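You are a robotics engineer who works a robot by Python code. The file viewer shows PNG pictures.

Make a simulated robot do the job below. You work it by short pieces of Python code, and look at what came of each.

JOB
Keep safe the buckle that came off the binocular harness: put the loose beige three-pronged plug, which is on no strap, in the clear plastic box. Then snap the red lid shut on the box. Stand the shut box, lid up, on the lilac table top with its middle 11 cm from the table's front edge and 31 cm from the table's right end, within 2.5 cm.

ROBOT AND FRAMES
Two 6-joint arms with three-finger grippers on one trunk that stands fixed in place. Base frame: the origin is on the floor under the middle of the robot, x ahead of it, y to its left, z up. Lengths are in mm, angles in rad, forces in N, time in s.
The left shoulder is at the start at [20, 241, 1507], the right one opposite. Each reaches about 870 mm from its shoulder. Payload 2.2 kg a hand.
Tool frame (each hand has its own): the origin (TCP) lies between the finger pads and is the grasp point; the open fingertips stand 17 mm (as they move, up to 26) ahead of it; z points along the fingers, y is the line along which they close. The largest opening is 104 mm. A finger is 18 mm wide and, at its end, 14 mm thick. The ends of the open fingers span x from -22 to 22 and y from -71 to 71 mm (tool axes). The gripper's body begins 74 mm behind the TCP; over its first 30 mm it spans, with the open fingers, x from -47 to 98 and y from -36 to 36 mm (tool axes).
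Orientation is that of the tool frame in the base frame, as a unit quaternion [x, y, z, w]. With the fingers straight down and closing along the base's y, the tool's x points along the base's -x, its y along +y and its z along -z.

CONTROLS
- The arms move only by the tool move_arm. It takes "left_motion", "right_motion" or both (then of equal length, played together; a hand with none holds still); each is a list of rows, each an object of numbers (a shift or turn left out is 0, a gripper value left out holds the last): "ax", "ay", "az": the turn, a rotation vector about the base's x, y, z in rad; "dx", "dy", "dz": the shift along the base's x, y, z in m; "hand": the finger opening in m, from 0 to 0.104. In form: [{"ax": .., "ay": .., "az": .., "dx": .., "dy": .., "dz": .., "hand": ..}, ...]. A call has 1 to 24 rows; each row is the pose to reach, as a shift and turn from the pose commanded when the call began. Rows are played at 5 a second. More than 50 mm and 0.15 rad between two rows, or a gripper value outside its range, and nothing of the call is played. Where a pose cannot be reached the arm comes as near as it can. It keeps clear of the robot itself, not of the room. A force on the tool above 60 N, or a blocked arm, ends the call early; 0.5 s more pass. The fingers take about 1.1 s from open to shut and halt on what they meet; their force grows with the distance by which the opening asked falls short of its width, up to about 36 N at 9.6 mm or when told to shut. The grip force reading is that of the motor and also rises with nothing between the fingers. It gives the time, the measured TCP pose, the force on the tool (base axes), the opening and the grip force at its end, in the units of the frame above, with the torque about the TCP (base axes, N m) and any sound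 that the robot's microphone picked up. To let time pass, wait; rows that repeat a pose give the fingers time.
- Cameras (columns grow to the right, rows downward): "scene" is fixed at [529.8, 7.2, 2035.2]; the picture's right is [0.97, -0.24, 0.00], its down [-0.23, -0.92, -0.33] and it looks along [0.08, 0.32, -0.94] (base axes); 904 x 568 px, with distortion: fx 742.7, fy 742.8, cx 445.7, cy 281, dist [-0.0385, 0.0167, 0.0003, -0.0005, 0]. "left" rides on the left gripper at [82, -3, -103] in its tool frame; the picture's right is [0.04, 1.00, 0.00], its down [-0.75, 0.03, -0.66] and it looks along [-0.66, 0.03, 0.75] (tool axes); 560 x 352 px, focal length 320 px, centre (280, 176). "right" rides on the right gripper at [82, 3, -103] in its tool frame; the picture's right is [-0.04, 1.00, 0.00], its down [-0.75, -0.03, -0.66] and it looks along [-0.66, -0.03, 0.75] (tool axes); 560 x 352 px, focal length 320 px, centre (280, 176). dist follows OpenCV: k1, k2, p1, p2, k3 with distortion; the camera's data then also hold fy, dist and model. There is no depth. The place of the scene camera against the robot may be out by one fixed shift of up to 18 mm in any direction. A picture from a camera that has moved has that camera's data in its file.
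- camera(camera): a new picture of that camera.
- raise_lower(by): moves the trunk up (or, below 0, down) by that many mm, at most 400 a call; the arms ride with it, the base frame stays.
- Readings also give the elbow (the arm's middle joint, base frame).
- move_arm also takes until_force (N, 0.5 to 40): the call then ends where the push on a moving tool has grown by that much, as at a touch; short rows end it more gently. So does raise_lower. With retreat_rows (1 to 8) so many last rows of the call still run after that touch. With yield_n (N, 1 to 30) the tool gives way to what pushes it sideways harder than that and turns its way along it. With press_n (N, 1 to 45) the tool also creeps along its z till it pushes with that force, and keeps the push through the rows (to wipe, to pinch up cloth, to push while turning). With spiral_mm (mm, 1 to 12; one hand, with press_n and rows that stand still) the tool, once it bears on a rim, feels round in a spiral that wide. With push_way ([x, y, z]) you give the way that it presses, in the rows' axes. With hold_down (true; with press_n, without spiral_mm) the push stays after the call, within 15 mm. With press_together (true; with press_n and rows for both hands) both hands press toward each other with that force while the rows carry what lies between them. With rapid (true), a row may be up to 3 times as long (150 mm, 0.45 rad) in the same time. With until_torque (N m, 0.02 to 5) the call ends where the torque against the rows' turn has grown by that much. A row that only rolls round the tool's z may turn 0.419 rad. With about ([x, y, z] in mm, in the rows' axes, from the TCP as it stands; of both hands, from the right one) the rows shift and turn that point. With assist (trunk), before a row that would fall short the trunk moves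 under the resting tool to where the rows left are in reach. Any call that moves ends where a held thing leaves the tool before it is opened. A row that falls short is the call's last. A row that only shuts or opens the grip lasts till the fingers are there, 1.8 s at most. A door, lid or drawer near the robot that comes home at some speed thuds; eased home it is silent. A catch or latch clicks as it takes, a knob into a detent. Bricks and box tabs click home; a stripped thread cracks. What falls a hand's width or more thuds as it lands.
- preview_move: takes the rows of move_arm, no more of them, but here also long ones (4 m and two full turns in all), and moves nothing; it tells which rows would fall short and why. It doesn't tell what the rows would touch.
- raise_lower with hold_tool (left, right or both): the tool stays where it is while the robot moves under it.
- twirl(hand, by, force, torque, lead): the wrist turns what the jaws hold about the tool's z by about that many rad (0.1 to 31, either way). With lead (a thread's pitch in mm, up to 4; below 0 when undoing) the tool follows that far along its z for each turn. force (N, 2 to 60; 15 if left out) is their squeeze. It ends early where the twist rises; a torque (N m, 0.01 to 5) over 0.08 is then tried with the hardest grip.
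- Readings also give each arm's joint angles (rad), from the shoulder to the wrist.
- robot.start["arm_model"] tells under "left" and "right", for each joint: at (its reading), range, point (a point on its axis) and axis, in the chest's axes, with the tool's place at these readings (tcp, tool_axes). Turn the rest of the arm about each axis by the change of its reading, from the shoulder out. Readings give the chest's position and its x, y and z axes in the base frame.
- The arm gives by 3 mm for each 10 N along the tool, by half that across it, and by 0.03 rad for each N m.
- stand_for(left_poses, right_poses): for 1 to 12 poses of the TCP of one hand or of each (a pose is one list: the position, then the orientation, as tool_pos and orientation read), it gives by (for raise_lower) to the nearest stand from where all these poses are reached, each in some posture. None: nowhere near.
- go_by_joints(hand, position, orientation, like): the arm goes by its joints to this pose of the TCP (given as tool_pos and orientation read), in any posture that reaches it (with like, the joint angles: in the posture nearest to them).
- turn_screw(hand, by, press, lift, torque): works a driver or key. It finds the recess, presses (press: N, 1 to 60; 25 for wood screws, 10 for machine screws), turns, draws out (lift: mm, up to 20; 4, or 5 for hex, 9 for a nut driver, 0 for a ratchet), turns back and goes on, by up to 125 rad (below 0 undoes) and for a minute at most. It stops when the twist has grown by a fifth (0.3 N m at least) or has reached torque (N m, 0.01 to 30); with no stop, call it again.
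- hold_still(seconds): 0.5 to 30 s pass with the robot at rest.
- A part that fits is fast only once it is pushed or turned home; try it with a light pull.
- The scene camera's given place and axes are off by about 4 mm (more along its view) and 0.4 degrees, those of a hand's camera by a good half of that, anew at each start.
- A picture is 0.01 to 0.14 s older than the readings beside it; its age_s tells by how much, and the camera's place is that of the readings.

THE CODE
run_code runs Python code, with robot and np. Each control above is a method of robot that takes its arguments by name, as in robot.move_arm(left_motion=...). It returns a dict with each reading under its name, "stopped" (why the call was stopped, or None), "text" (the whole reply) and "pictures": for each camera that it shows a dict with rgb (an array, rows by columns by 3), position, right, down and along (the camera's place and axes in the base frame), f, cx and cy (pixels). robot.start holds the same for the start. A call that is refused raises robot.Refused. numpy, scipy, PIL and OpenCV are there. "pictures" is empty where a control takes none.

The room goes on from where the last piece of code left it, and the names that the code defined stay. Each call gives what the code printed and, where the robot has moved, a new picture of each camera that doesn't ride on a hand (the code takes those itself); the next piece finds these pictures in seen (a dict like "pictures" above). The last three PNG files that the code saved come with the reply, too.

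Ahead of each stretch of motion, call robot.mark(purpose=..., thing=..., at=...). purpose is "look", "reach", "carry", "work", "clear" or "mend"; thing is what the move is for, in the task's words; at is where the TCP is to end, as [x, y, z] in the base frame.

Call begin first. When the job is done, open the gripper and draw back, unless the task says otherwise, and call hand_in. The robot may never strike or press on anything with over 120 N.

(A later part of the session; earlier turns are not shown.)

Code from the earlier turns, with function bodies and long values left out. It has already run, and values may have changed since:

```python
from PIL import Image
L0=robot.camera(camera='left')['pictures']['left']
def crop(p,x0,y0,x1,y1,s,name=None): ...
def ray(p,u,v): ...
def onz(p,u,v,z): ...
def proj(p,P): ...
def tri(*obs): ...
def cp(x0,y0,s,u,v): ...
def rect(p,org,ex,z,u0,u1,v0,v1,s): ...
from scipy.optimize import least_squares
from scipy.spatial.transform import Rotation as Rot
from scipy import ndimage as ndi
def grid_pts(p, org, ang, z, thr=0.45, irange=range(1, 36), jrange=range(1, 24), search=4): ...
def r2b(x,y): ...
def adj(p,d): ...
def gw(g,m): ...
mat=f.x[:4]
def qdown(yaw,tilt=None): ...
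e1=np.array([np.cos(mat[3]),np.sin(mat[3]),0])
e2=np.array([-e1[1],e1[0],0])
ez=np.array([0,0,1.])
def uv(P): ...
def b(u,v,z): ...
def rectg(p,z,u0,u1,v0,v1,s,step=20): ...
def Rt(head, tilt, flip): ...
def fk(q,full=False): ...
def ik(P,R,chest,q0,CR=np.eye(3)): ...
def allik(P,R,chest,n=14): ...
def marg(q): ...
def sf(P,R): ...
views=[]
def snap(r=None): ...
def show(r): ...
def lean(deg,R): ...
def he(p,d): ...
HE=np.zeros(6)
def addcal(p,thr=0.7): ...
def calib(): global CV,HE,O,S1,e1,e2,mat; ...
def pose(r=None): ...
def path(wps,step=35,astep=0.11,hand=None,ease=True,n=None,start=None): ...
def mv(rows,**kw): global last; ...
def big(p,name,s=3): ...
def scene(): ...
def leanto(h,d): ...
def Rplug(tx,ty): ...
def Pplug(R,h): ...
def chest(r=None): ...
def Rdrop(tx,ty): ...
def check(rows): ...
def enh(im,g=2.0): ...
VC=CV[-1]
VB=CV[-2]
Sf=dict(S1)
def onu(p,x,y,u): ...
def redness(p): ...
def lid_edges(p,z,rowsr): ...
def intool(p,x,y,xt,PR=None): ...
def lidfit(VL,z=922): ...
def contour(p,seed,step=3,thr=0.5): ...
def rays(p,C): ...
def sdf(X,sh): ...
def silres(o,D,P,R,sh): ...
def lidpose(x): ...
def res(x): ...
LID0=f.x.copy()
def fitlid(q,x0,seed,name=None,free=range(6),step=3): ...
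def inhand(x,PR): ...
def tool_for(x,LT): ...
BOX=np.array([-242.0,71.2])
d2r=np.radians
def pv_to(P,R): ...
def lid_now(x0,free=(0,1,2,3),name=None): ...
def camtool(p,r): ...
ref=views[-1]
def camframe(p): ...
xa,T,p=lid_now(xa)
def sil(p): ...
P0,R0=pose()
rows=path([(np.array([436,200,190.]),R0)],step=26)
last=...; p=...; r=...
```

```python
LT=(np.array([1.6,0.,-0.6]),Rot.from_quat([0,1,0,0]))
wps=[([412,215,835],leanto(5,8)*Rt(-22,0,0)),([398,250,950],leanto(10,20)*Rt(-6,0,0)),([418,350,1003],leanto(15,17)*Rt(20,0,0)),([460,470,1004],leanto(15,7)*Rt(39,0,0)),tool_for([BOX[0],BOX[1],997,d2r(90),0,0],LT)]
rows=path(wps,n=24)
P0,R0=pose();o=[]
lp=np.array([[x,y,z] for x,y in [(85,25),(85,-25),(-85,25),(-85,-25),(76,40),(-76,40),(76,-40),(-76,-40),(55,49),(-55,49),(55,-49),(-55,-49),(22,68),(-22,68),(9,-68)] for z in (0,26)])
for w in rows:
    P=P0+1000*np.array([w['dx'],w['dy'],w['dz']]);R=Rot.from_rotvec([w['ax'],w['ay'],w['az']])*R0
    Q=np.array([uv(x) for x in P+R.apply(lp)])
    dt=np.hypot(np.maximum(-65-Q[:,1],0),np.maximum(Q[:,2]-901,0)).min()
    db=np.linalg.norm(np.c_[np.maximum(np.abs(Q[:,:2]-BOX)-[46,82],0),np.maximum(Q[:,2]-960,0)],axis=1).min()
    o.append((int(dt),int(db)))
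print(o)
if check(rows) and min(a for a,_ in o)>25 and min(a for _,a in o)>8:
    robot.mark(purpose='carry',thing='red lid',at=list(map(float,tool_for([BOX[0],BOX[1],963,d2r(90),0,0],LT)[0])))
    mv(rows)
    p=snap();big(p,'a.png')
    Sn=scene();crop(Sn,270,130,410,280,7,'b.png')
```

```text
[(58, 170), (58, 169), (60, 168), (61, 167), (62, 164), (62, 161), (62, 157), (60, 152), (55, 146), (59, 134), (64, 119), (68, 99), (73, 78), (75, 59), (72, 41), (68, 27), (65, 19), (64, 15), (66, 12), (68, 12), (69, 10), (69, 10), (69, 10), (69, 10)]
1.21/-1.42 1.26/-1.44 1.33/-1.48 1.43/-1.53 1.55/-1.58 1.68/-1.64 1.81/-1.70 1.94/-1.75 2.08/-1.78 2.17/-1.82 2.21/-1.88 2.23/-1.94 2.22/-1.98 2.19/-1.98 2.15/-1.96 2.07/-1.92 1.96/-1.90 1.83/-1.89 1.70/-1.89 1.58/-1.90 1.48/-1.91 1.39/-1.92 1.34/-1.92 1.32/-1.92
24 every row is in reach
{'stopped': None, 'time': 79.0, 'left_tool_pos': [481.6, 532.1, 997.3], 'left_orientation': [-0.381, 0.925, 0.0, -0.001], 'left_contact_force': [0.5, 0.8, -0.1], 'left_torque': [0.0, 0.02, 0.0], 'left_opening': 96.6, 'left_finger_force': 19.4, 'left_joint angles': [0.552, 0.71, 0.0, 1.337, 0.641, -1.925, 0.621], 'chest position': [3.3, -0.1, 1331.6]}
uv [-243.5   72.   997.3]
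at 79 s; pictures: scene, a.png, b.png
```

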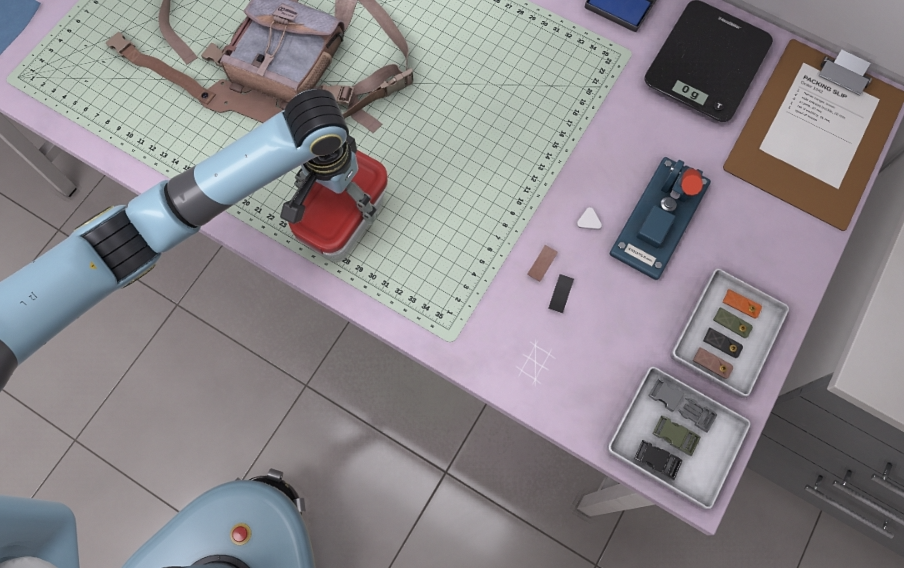

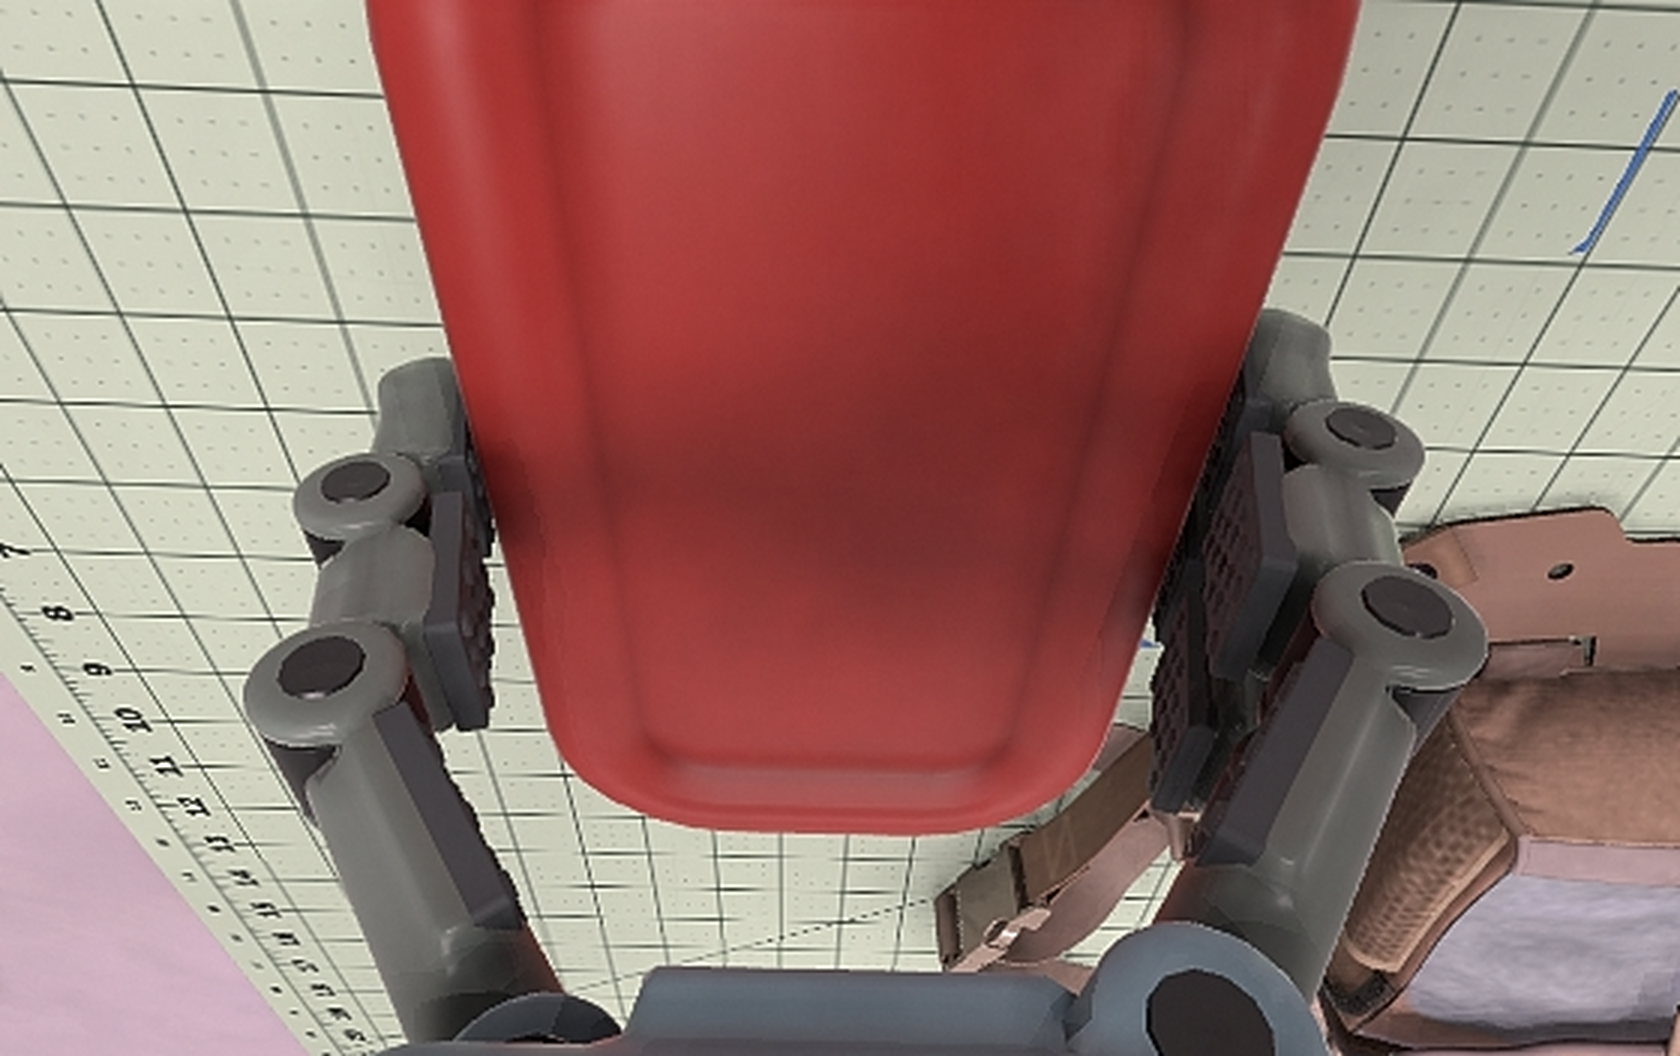

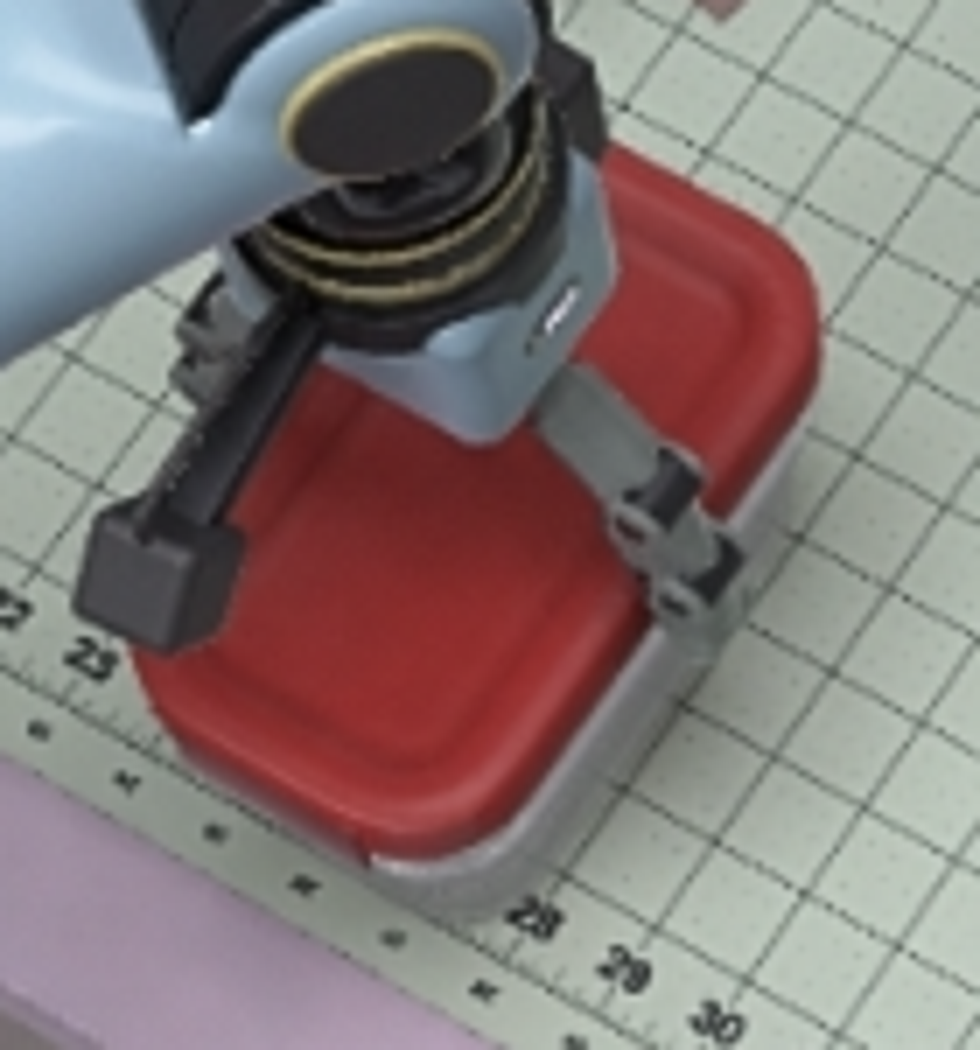

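```python
def pnp(p):
    q=he(p,HE);g=grid_pts(q,mat[:2],mat[3],mat[2],0.65,search=5)
    f=least_squares(lambda d:np.r_[(proj(adj(q,d),gw(g,mat))-g[:,2:4]).ravel()/0.25,d[:3]/1.5,d[3:]/0.004],np.zeros(6),loss='soft_l1',x_scale=[1,1,1,.001,.001,.001])
    print('pnp',len(g),f.x,np.median(np.abs(f.fun))*0.25);return adj(q,f.x)
VA=pnp(views[-1])
x4=fitlid(VA,[BOX[0],BOX[1],998,d2r(90),0,0],(280,90),'a.png',[0,1,2,3],2)
x6=fitlid(VA,x4,(280,90),None,range(6),2)
im=rectg(Sn,x4[2]-2.5,-310,-175,-30,175,5,10)
Image.fromarray(np.hstack([im,np.pad(np.rot90(rectg(Sf,LID0[2]-2.5,LID0[0]-101.2,LID0[0]+103.8,LID0[1]-67.3,LID0[1]+67.7,5,1000)),((0,0),(0,0),(0,0)))[:im.shape[0]]])).save('b.png')
# box rim, from the two close views
for q,nm in ((VB,'VB'),(VC,'VC')):
    im=rectg(q,960,-300,-185,-20,165,10,1000).astype(float).sum(2)
    def edge(prof,lo,hi):
        g=np.abs(np.gradient(ndi.gaussian_filter1d(prof,2)));return lo+np.argmax(g[lo:hi])
    print(nm,'far',[165-edge(im[:,a:a+80].mean(1),105,150)/10 for a in (400,520,660)],'near',[165-edge(im[:,a:a+80].mean(1),1735,1780)/10 for a in (400,520,660)],
      'left',[-300+edge(im[a:a+150].mean(0),105,140)/10 for a in (370,1300)],'right',[-300+edge(im[a:a+150].mean(0),1015,1060)/10 for a in (750,1000)])
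```

```text
pnp 61 [0.937  0.3189 0.4007 0.0002 0.0003 0.0003] 0.10927976693862718
lid [-242.0837   68.6623  998.7969] [89.9482  0.      0.    ] n 256 med 0.1669077259871984
lid [-242.0827   69.5884  998.6632] [89.9074 -0.0668  0.2865] n 256 med 0.11983657249468155
VB far [np.float64(152.1), np.float64(152.2), np.float64(152.2)] near [np.float64(-10.300000000000011), np.float64(-10.300000000000011), np.float64(-10.300000000000011)] left [np.float64(-289.0), np.float64(-289.1)] right [np.float64(-198.5), np.float64(-198.5)]
VC far [np.float64(152.4), np.float64(152.4), np.float64(152.4)] near [np.float64(-10.5), np.float64(-10.5), np.float64(-10.5)] left [np.float64(-288.3), np.float64(-287.4)] right [np.float64(-196.4), np.float64(-196.4)]
at 79 s; pictures: a.png, b.png
```

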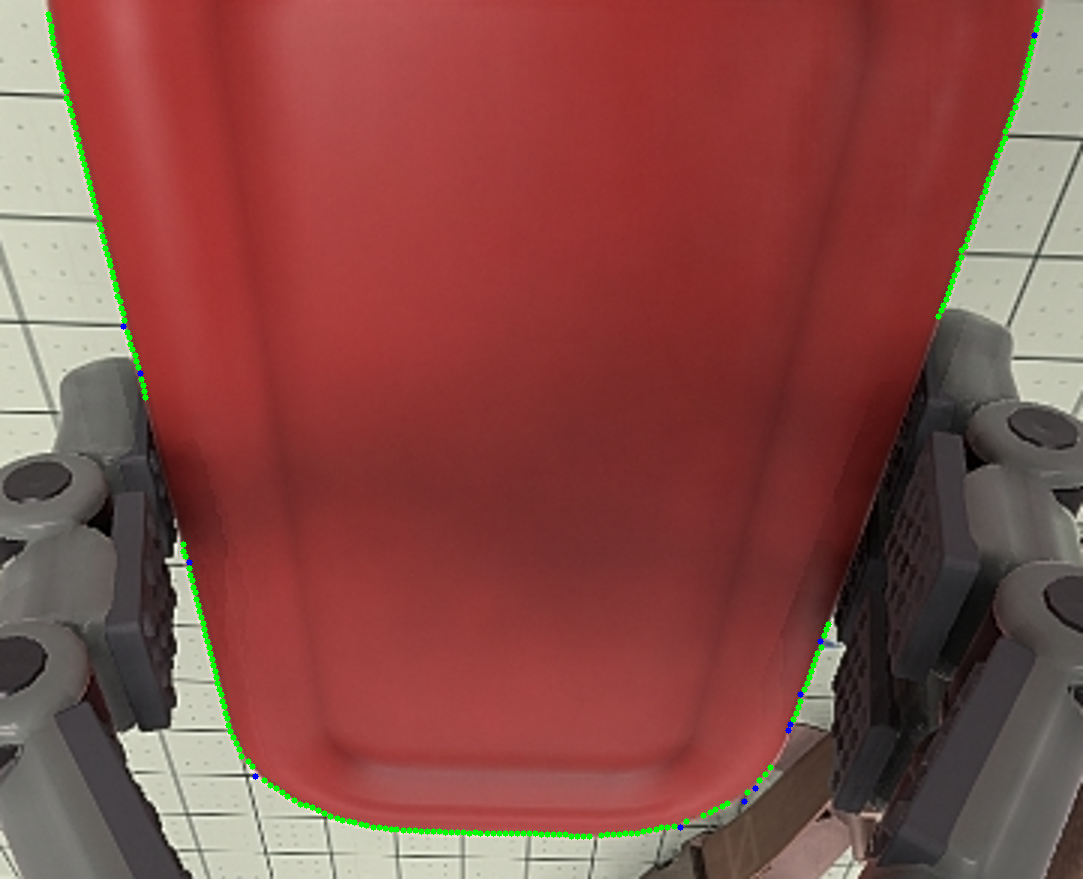

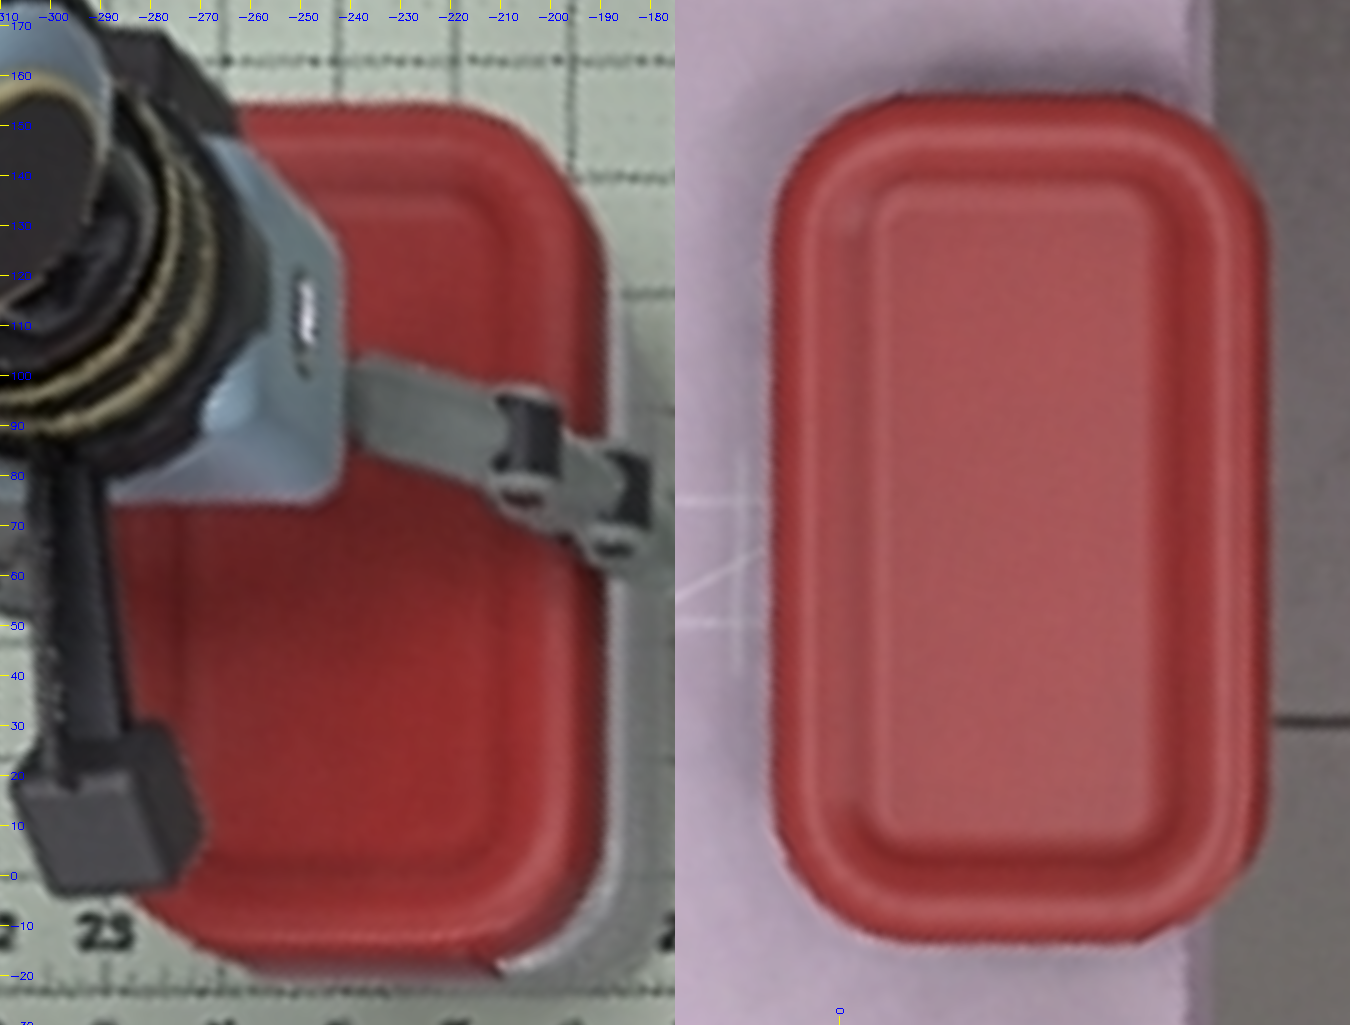

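```python
P0,R0=pose();sh=1.8*e2+0.1*e1
robot.mark(purpose='carry',thing='red lid',at=list(map(float,P0+sh+[0,0,-36])))
rows=[dict(dx=float(sh[0]*min(1,k/2)/1000),dy=float(sh[1]*min(1,k/2)/1000),dz=-z/1000) for k,z in enumerate((2,6,10,14,18,22,25,28,31,34,37),1)]
Pst=P0.copy()
r=mv(rows,until_force=5);print(r['text'].split('\n')[-1])
p=snap();big(p,'a.png');VA=pnp(p)
x6=fitlid(VA,x6+np.r_[0,1.8,pose()[0][2]-P0[2],0,0,0],(280,90),None,range(6),2)
Sn=scene();crop(Sn,270,130,410,280,7,'b.png')
```

```text
{'stopped': "stopped in row 7 (left hand): the force on the tool changed by as much as was asked; the commanded pose now lies on the row's line, as far along as the tool got", 'time': 80.9, 'left_tool_pos': [483.6, 533.1, 980.4], 'left_orientation': [-0.381, 0.925, -0.002, -0.002], 'left_contact_force': [0.8, 0.6, 0.2], 'left_torque': [-0.07, 0.09, 0.01], 'left_opening': 96.9, 'left_finger_force': 18.7, 'left_joint angles': [0.545, 0.693, 0.0, 1.299, 0.623, -1.888, 0.6], 'chest position': [3.0, -0.3, 1331.6]}
uv [-242.8   74.1  980.4]
stopped in row 7 (left hand): the force on the tool changed by as much as was asked; the commanded pose now lies on the row's line, as far along as the tool got
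pnp 64 [ 1.3441 -0.7928  0.7882  0.0015  0.0004 -0.001 ] 0.10619807533009862
lid [-241.1701   71.7087  981.3151] [89.8972 -0.1383  4.2135] n 262 med 0.10418957688690188
at 81 s; pictures: scene, a.png, b.png
```

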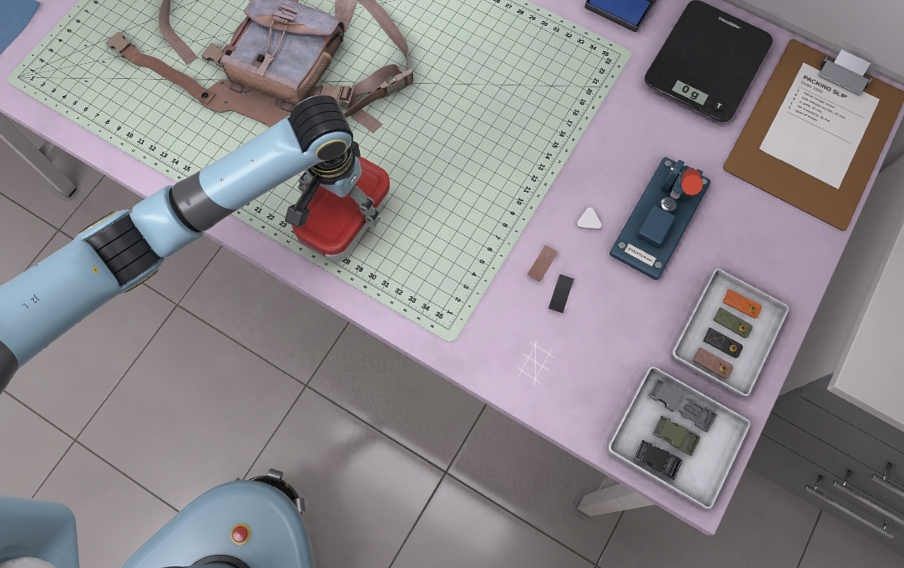

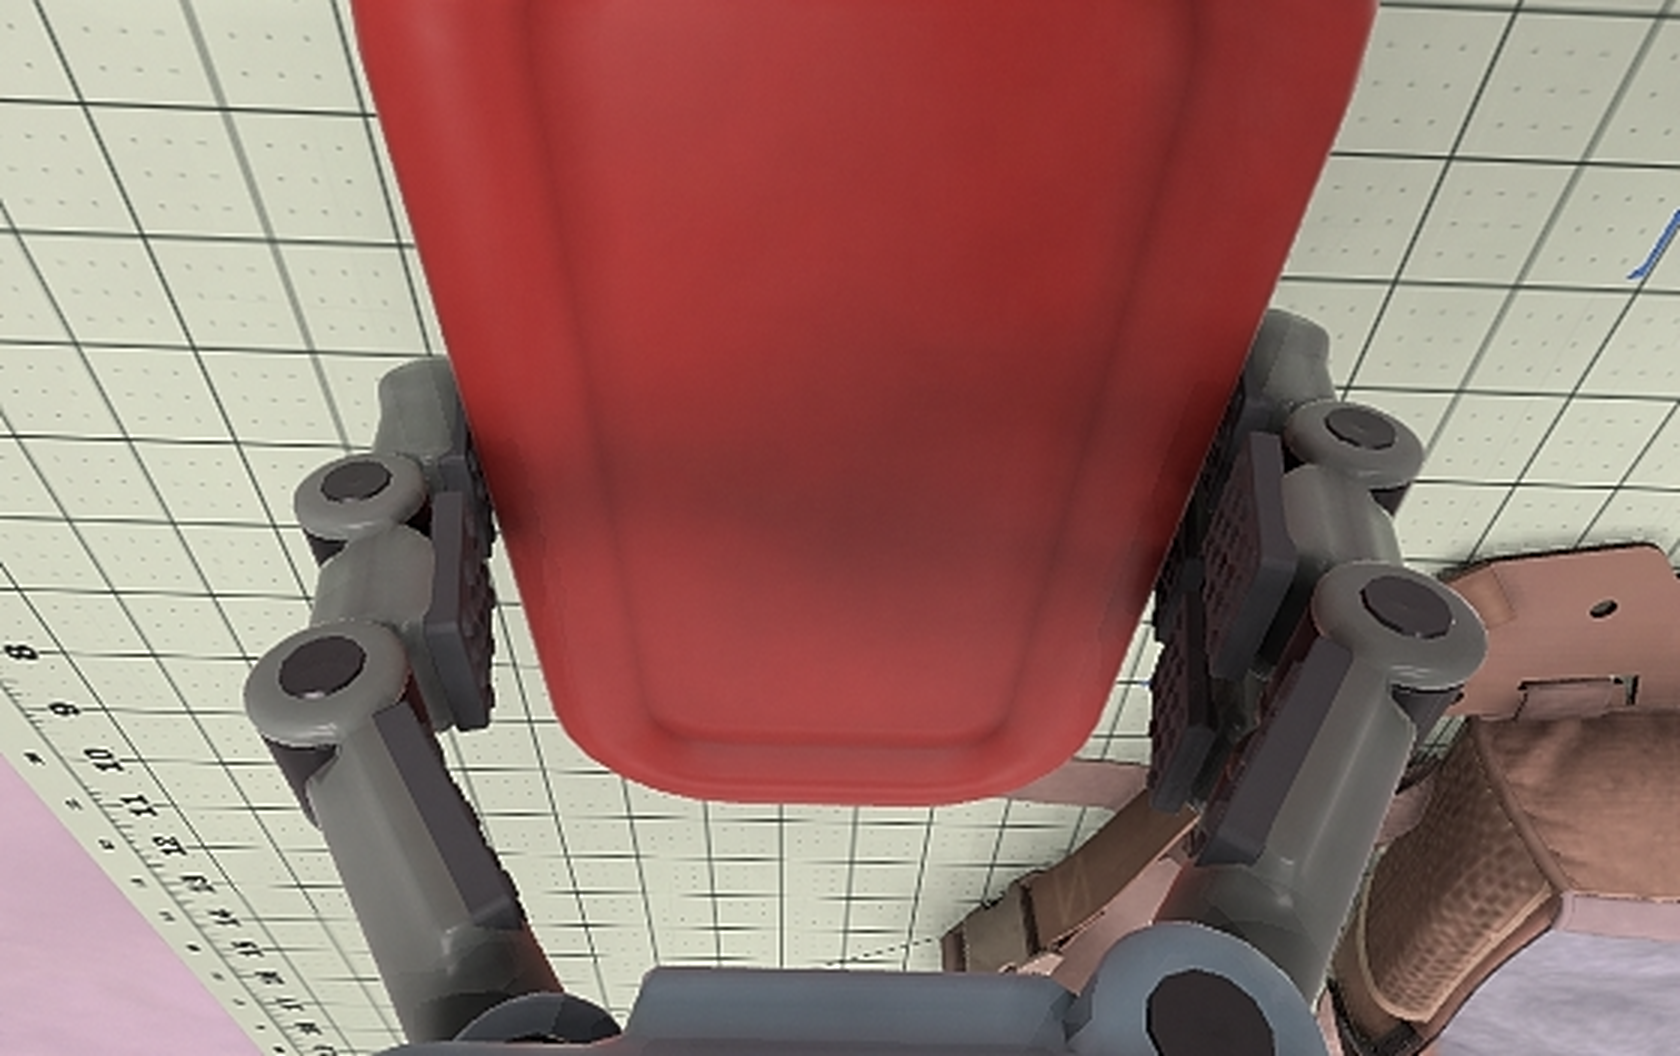

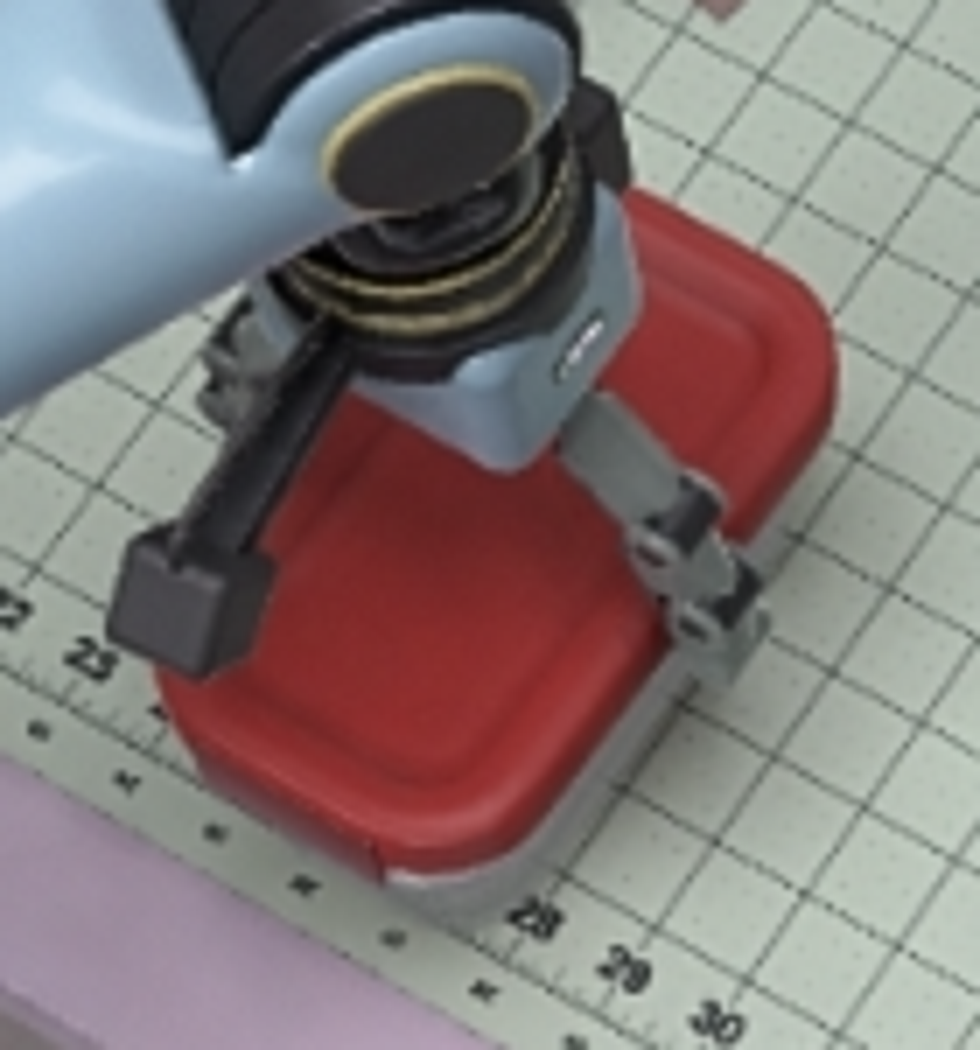

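```python
print(last['text'])
Sa=scene()
ims=[]
for q in (Sf,Sa):
    ims.append(np.hstack([enh(rectg(q,z,-275,-180,-35,35,9,10),1.6) for z in (960,903)]))
Image.fromarray(np.vstack(ims)).save('a.png')
P,R=lidpose(x6)
for nm,x in (('near',-1),('far',1)):
    print(nm,[np.round(uv(P+R.apply([x*a,0,z])),1) for a,z in ((85,0),(85,-26),(82.5,-26))])
```

```text
time: 80.9
left_tool_pos: [483.6, 533.1, 980.4]
left_orientation: [-0.381, 0.925, -0.002, -0.002]
left_contact_force: [0.8, 0.6, 0.2]
left_torque: [-0.07, 0.09, 0.01]
left_opening: 96.9
left_finger_force: 18.7
left_joint angles: [0.545, 0.693, 0.0, 1.299, 0.623, -1.888, 0.6]
left_elbow: [183.3, 459.1, 1116.9]
right_tool_pos: [417.2, -242.3, 764.3]
right_orientation: [0.001, 0.98, 0.001, -0.2]
right_contact_force: [0.6, -0.4, 0.3]
right_torque: [0.0, 0.01, -0.04]
right_opening: 104.0
right_finger_force: 0.0
right_joint angles: [0.426, 0.002, 0.0, 1.037, 0.003, -1.852, 0.0]
right_elbow: [189.1, -242.7, 1032.0]
left joints allow a turn about the tool's z of: [3.491, -2.269]
trunk travel left (down, up): [-524.0, 218.0]
chest position: [3.0, -0.3, 1331.6]
chest axes: [[0.9999, 0.0, -0.0148], [0.0, 1.0, 0.0], [0.0148, 0.0, 0.9999]]
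stopped in row 7 (left hand): the force on the tool changed by as much as was asked; the commanded pose now lies on the row's line, as far along as the tool got
near [array([-241.3,  -13.1,  987.6]), array([-241.3,  -15. ,  961.6]), array([-241.3,  -12.5,  961.4])]
far [array([-241. ,  156.5,  975.1]), array([-241. ,  154.6,  949.1]), array([-241. ,  152.1,  949.3])]
at 81 s; pictures: a.png
```

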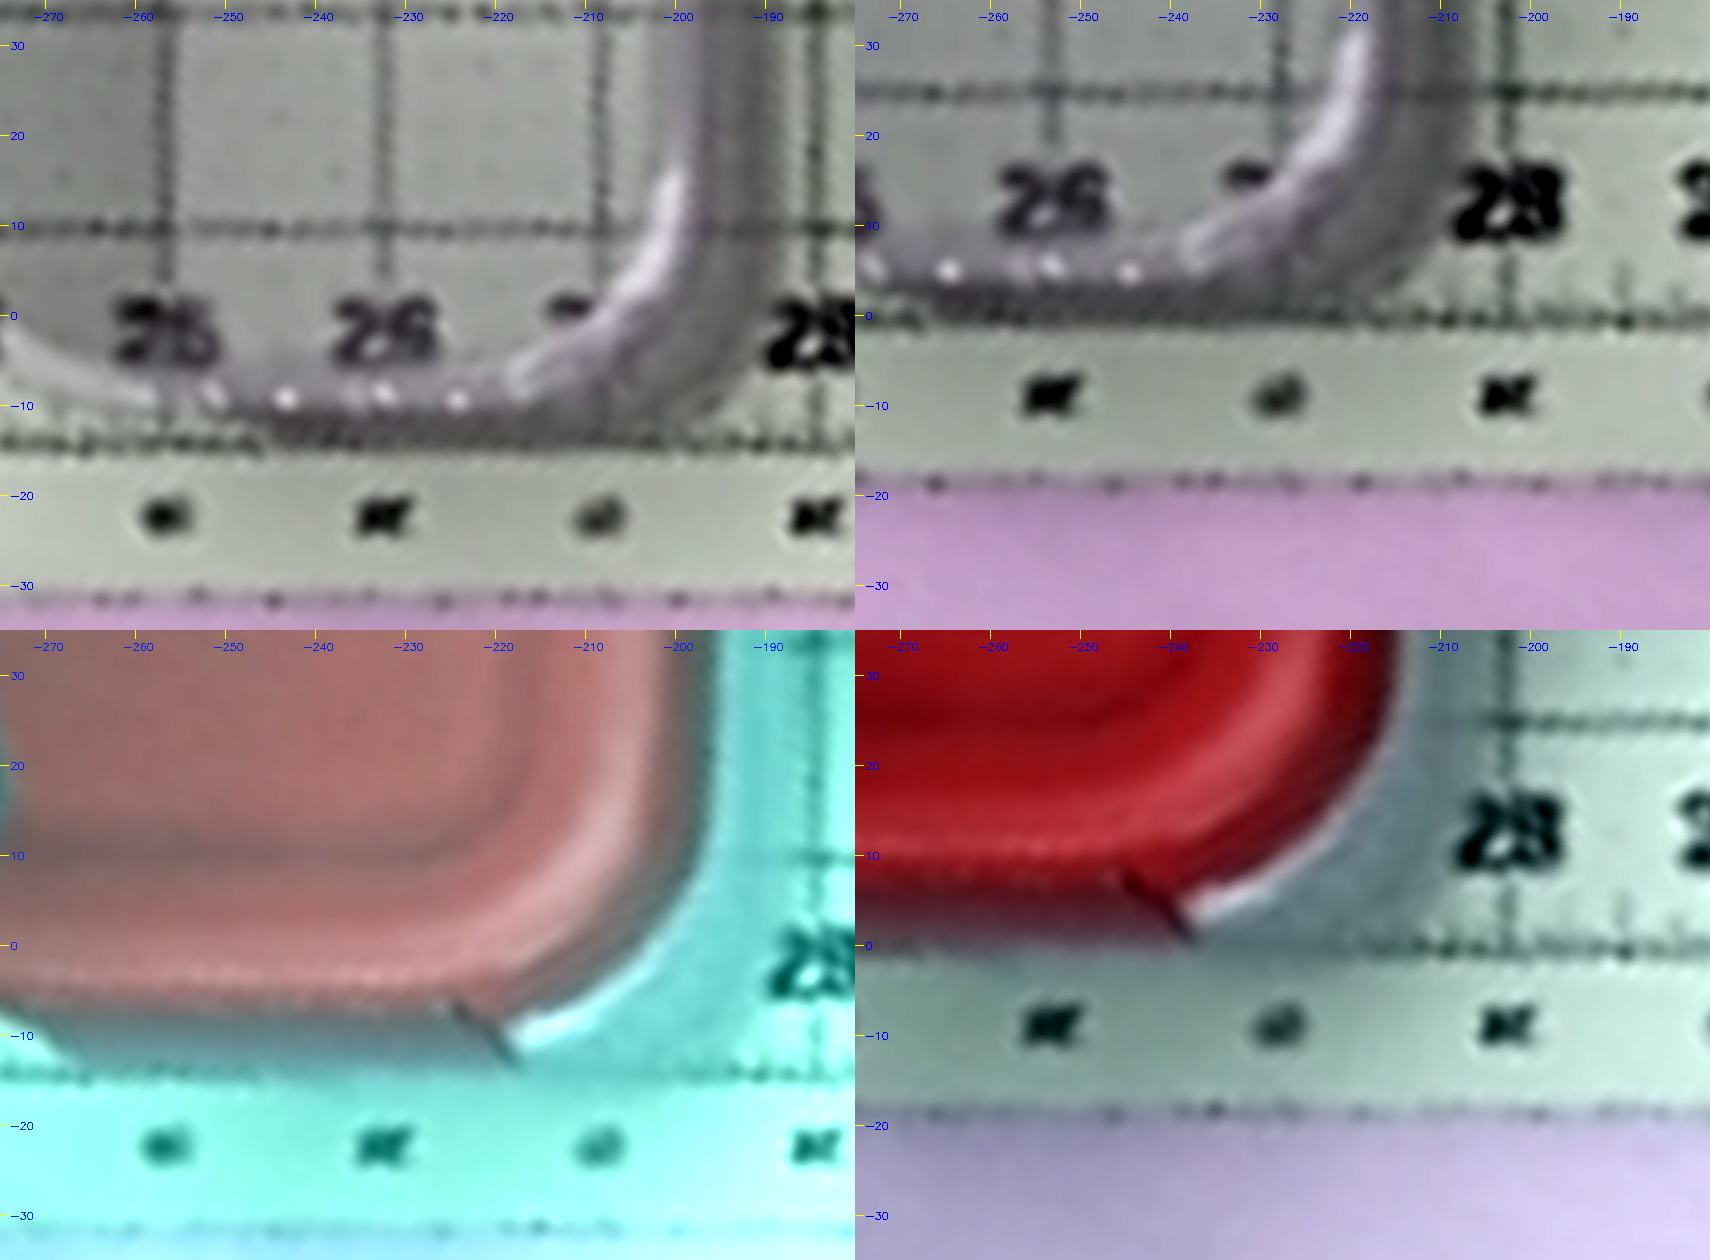

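```python
P0,R0=pose();piv=b(-242,151,960)
def rowof(P,R):
    d=(P-P0)/1000;a=(R*R0.inv()).as_rotvec();return {k:float(v) for k,v in zip(('dx','dy','dz','ax','ay','az'),np.r_[d,a])}
rows=[rowof(P0+1.5*ez,R0),rowof(P0+2*ez-2*e2-0.5*e1,R0),rowof(P0+2*ez-4*e2-0.5*e1,R0)]
for k in range(1,7):
    Rk=Rot.from_rotvec(e1*d2r(4.2)*k/6);rows.append(rowof(piv+Rk.apply(P0-piv)+(2-2*k/6)*ez-(4+0.15*k)*e2-0.5*e1,Rk*R0))
robot.mark(purpose='mend',thing='red lid',at=list(map(float,P0-6*ez-6*e2)))
r=mv(rows,until_force=8);print(r['text'].split('\n')[-1])
def look(x0):
    p=snap();big(p,'a.png');VA=pnp(p)
    x=fitlid(VA,x0,(280,90),None,range(6),2);P,R=lidpose(x)
    print('near top',np.round(uv(P+R.apply([-85,0,0])),1),'far top',np.round(uv(P+R.apply([85,0,0])),1))
    Sa=scene();Image.fromarray(np.hstack([rectg(Sa,z,-305,-175,-40,170,6,10) for z in (960,903)])).save('b.png')
    return x
x6=look(np.r_[x6[0]-.5,x6[1]-5,976,x6[3],0,0.02])
```

```text
{'stopped': None, 'time': 83.1, 'left_tool_pos': [479.2, 528.7, 974.7], 'left_orientation': [-0.381, 0.924, 0.013, 0.035], 'left_contact_force': [0.2, 0.9, 0.3], 'left_torque': [0.02, 0.03, -0.03], 'left_opening': 96.9, 'left_finger_force': 18.3, 'left_joint angles': [0.461, 0.712, 0.0, 1.408, 0.625, -1.831, 0.656], 'chest position': [3.1, -0.0, 1331.6]}
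uv [-242.7   67.9  974.7]
chest axes: [[0.9999, 0.0, -0.0149], [0.0, 1.0, -0.0003], [0.0149, 0.0003, 0.9999]]
pnp 63 [1.4041 0.0227 0.3231 0.0007 0.0017 0.0014] 0.09661510882932589
lid [-241.8549   65.7166  974.423 ] [89.8072 -0.3745  0.3599] n 260 med 0.09031598624916905
near top [-242.1  -19.3  975. ] far top [-241.6  150.7  973.9]
at 83 s; pictures: scene, a.png, b.png
```

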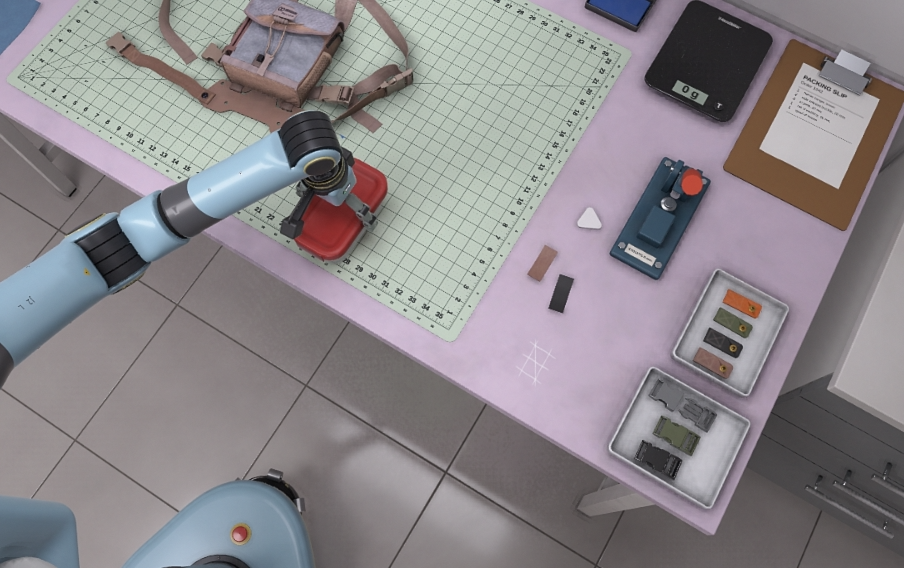

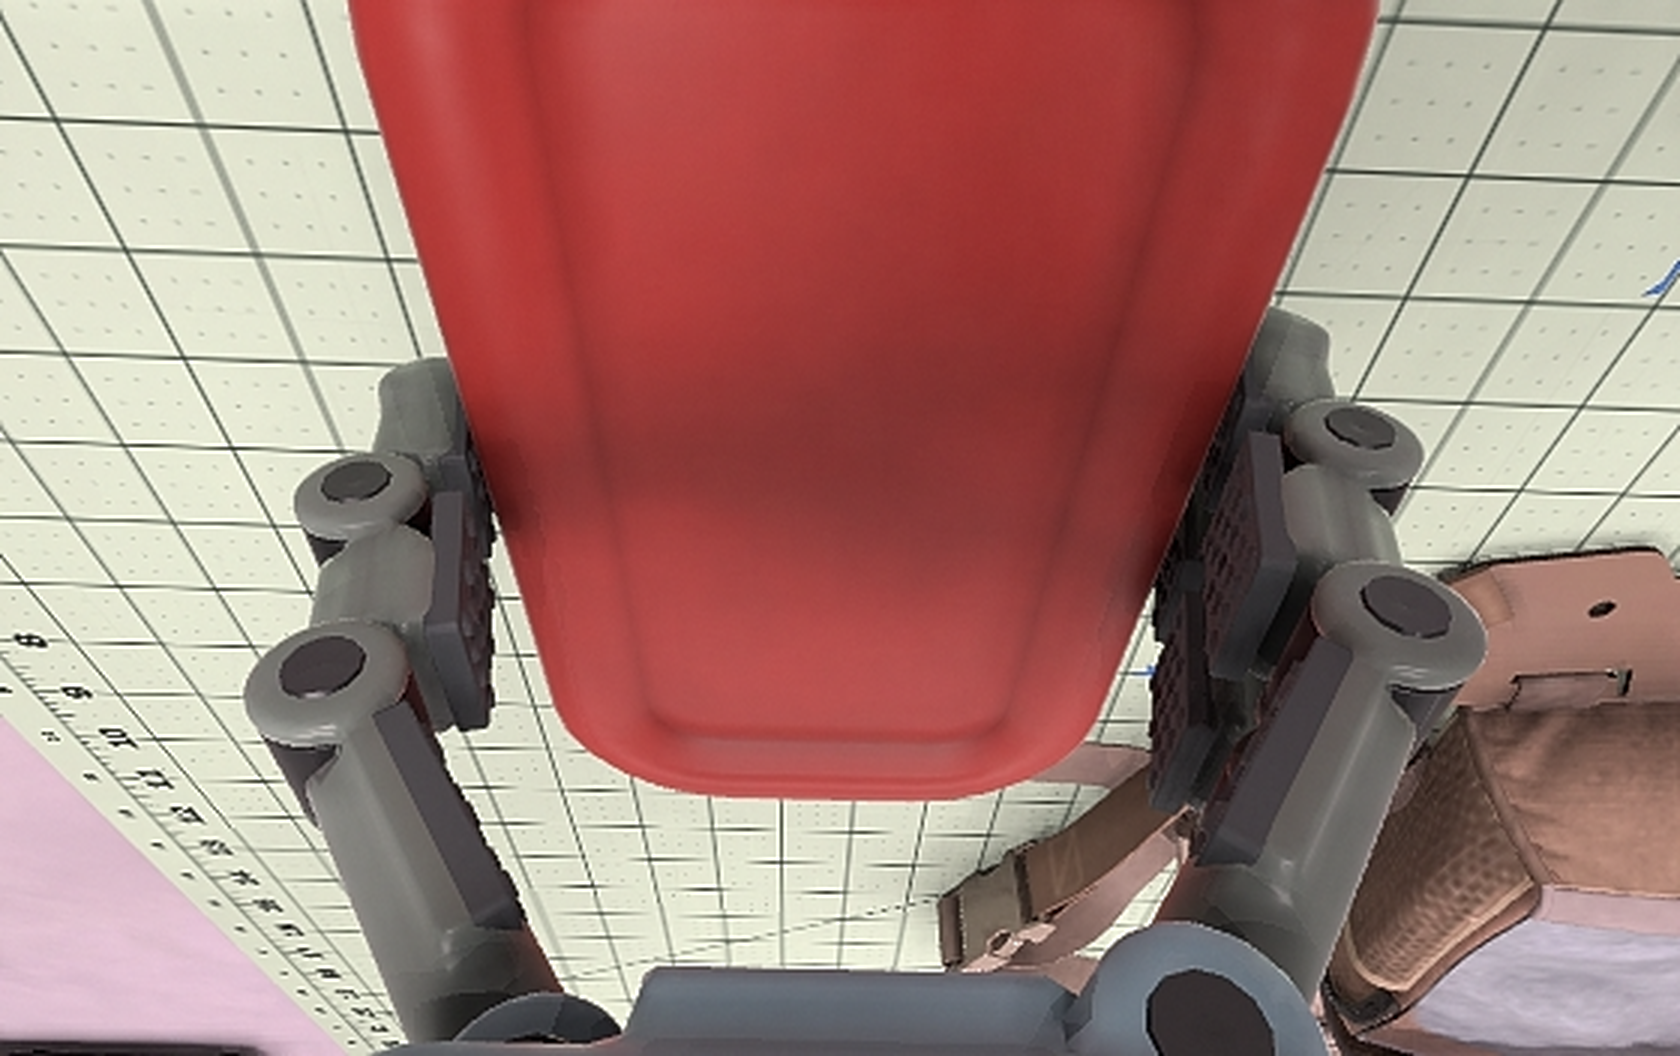

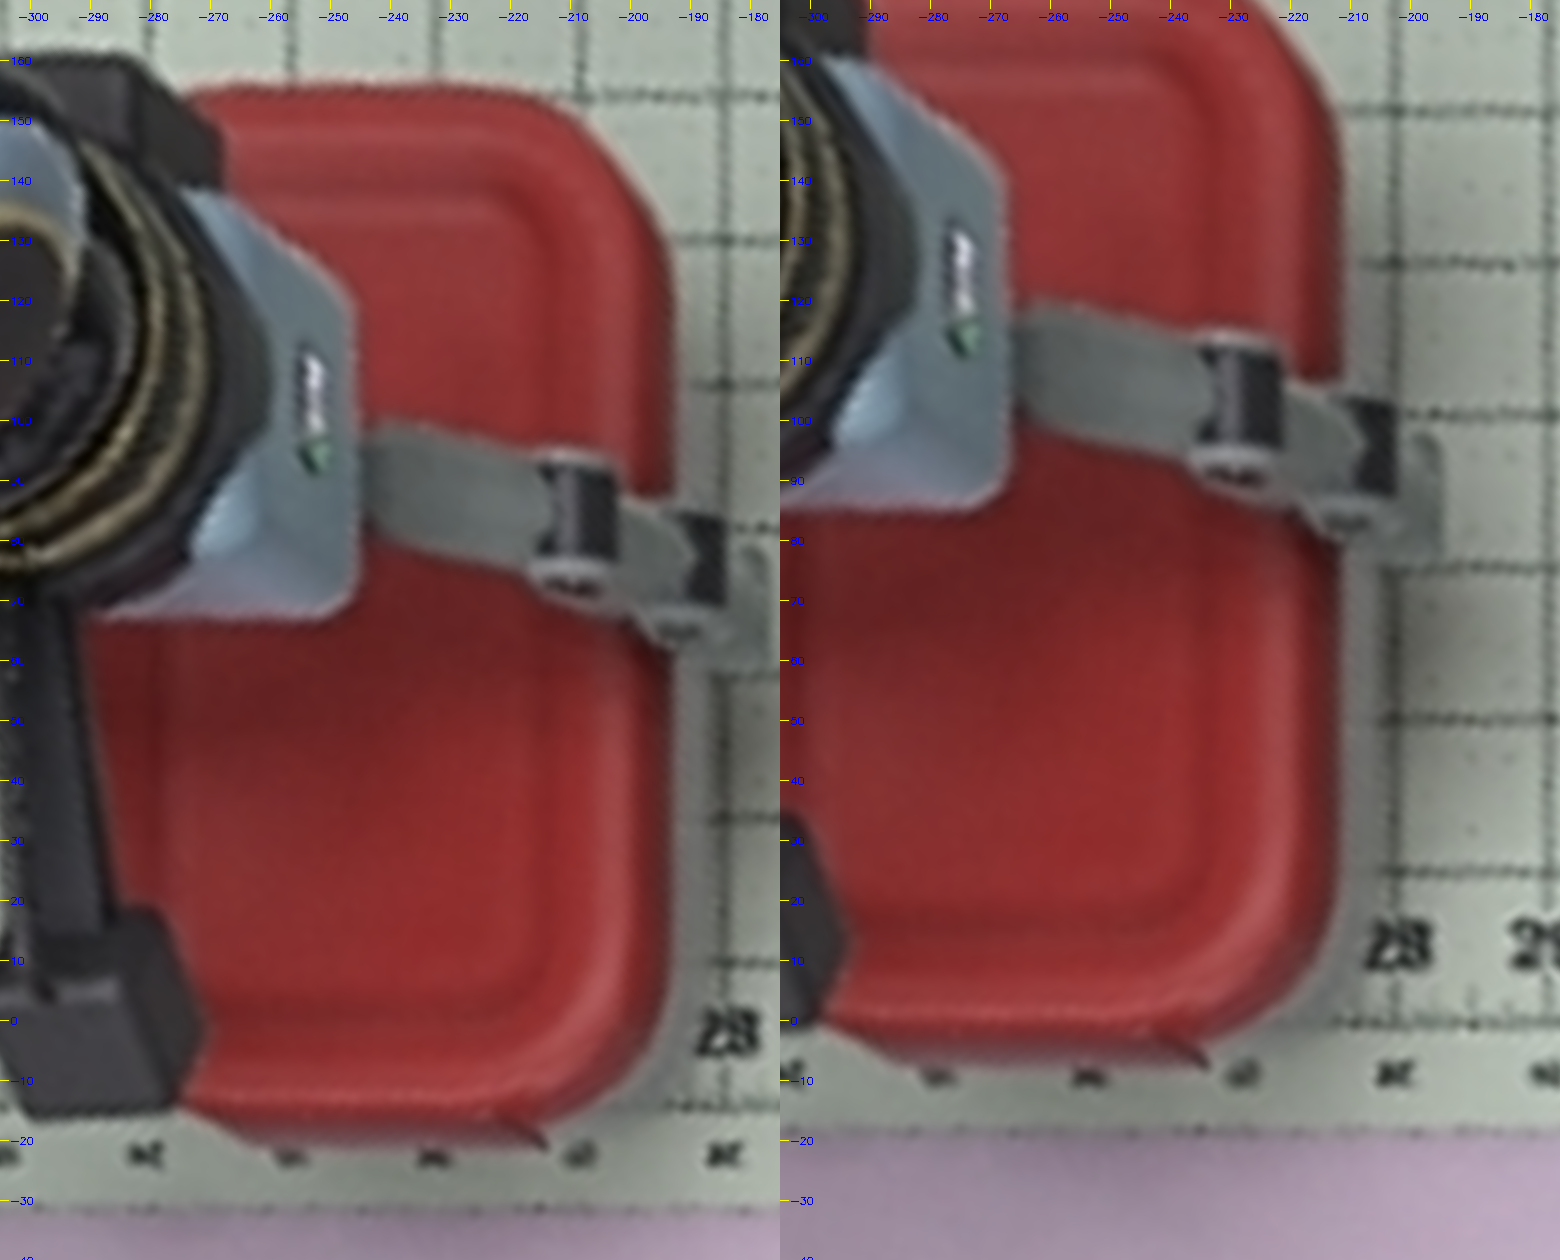

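```python
P0,R0=pose()
robot.mark(purpose='work',thing='red lid',at=list(map(float,P0-12*ez)))
rows=[dict(dz=-z/1000) for z in np.arange(1.5,18.1,1.5)]
r=mv(rows,until_force=12);print([l for l in r['text'].split('\n') if not l.startswith(('left','right','chest','trunk'))])
x6=look(np.r_[x6[:2],x6[2]+pose()[0][2]-P0[2],x6[3:]])
```

```text
{'stopped': "stopped in row 11 (left hand): the force on the tool changed by as much as was asked; the commanded pose now lies on the row's line, as far along as the tool got", 'time': 85.8, 'left_tool_pos': [480.4, 528.2, 967.4], 'left_orientation': [-0.381, 0.924, 0.014, 0.036], 'left_contact_force': [0.2, 0.5, 2.0], 'left_torque': [0.09, 0.11, -0.02], 'left_opening': 96.9, 'left_finger_force': 19.0, 'left_joint angles': [0.459, 0.702, 0.0, 1.391, 0.613, -1.815, 0.648], 'chest position': [2.9, -0.5, 1331.5]}
heard: snap
uv [-241.5   68.4  967.4]
['time: 85.8', 'heard: snap', "stopped in row 11 (left hand): the force on the tool changed by as much as was asked; the commanded pose now lies on the row's line, as far along as the tool got"]
pnp 69 [ 1.507  -0.883   0.1578 -0.0024  0.0007  0.0001] 0.1268180320290071
lid [-241.4604   66.3942  967.8128] [89.8405 -0.1572  0.0308] n 257 med 0.1124628996078176
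near top [-241.7  -18.6  967.9] far top [-241.2  151.4  967.8]
at 86 s; pictures: scene, a.png, b.png
```

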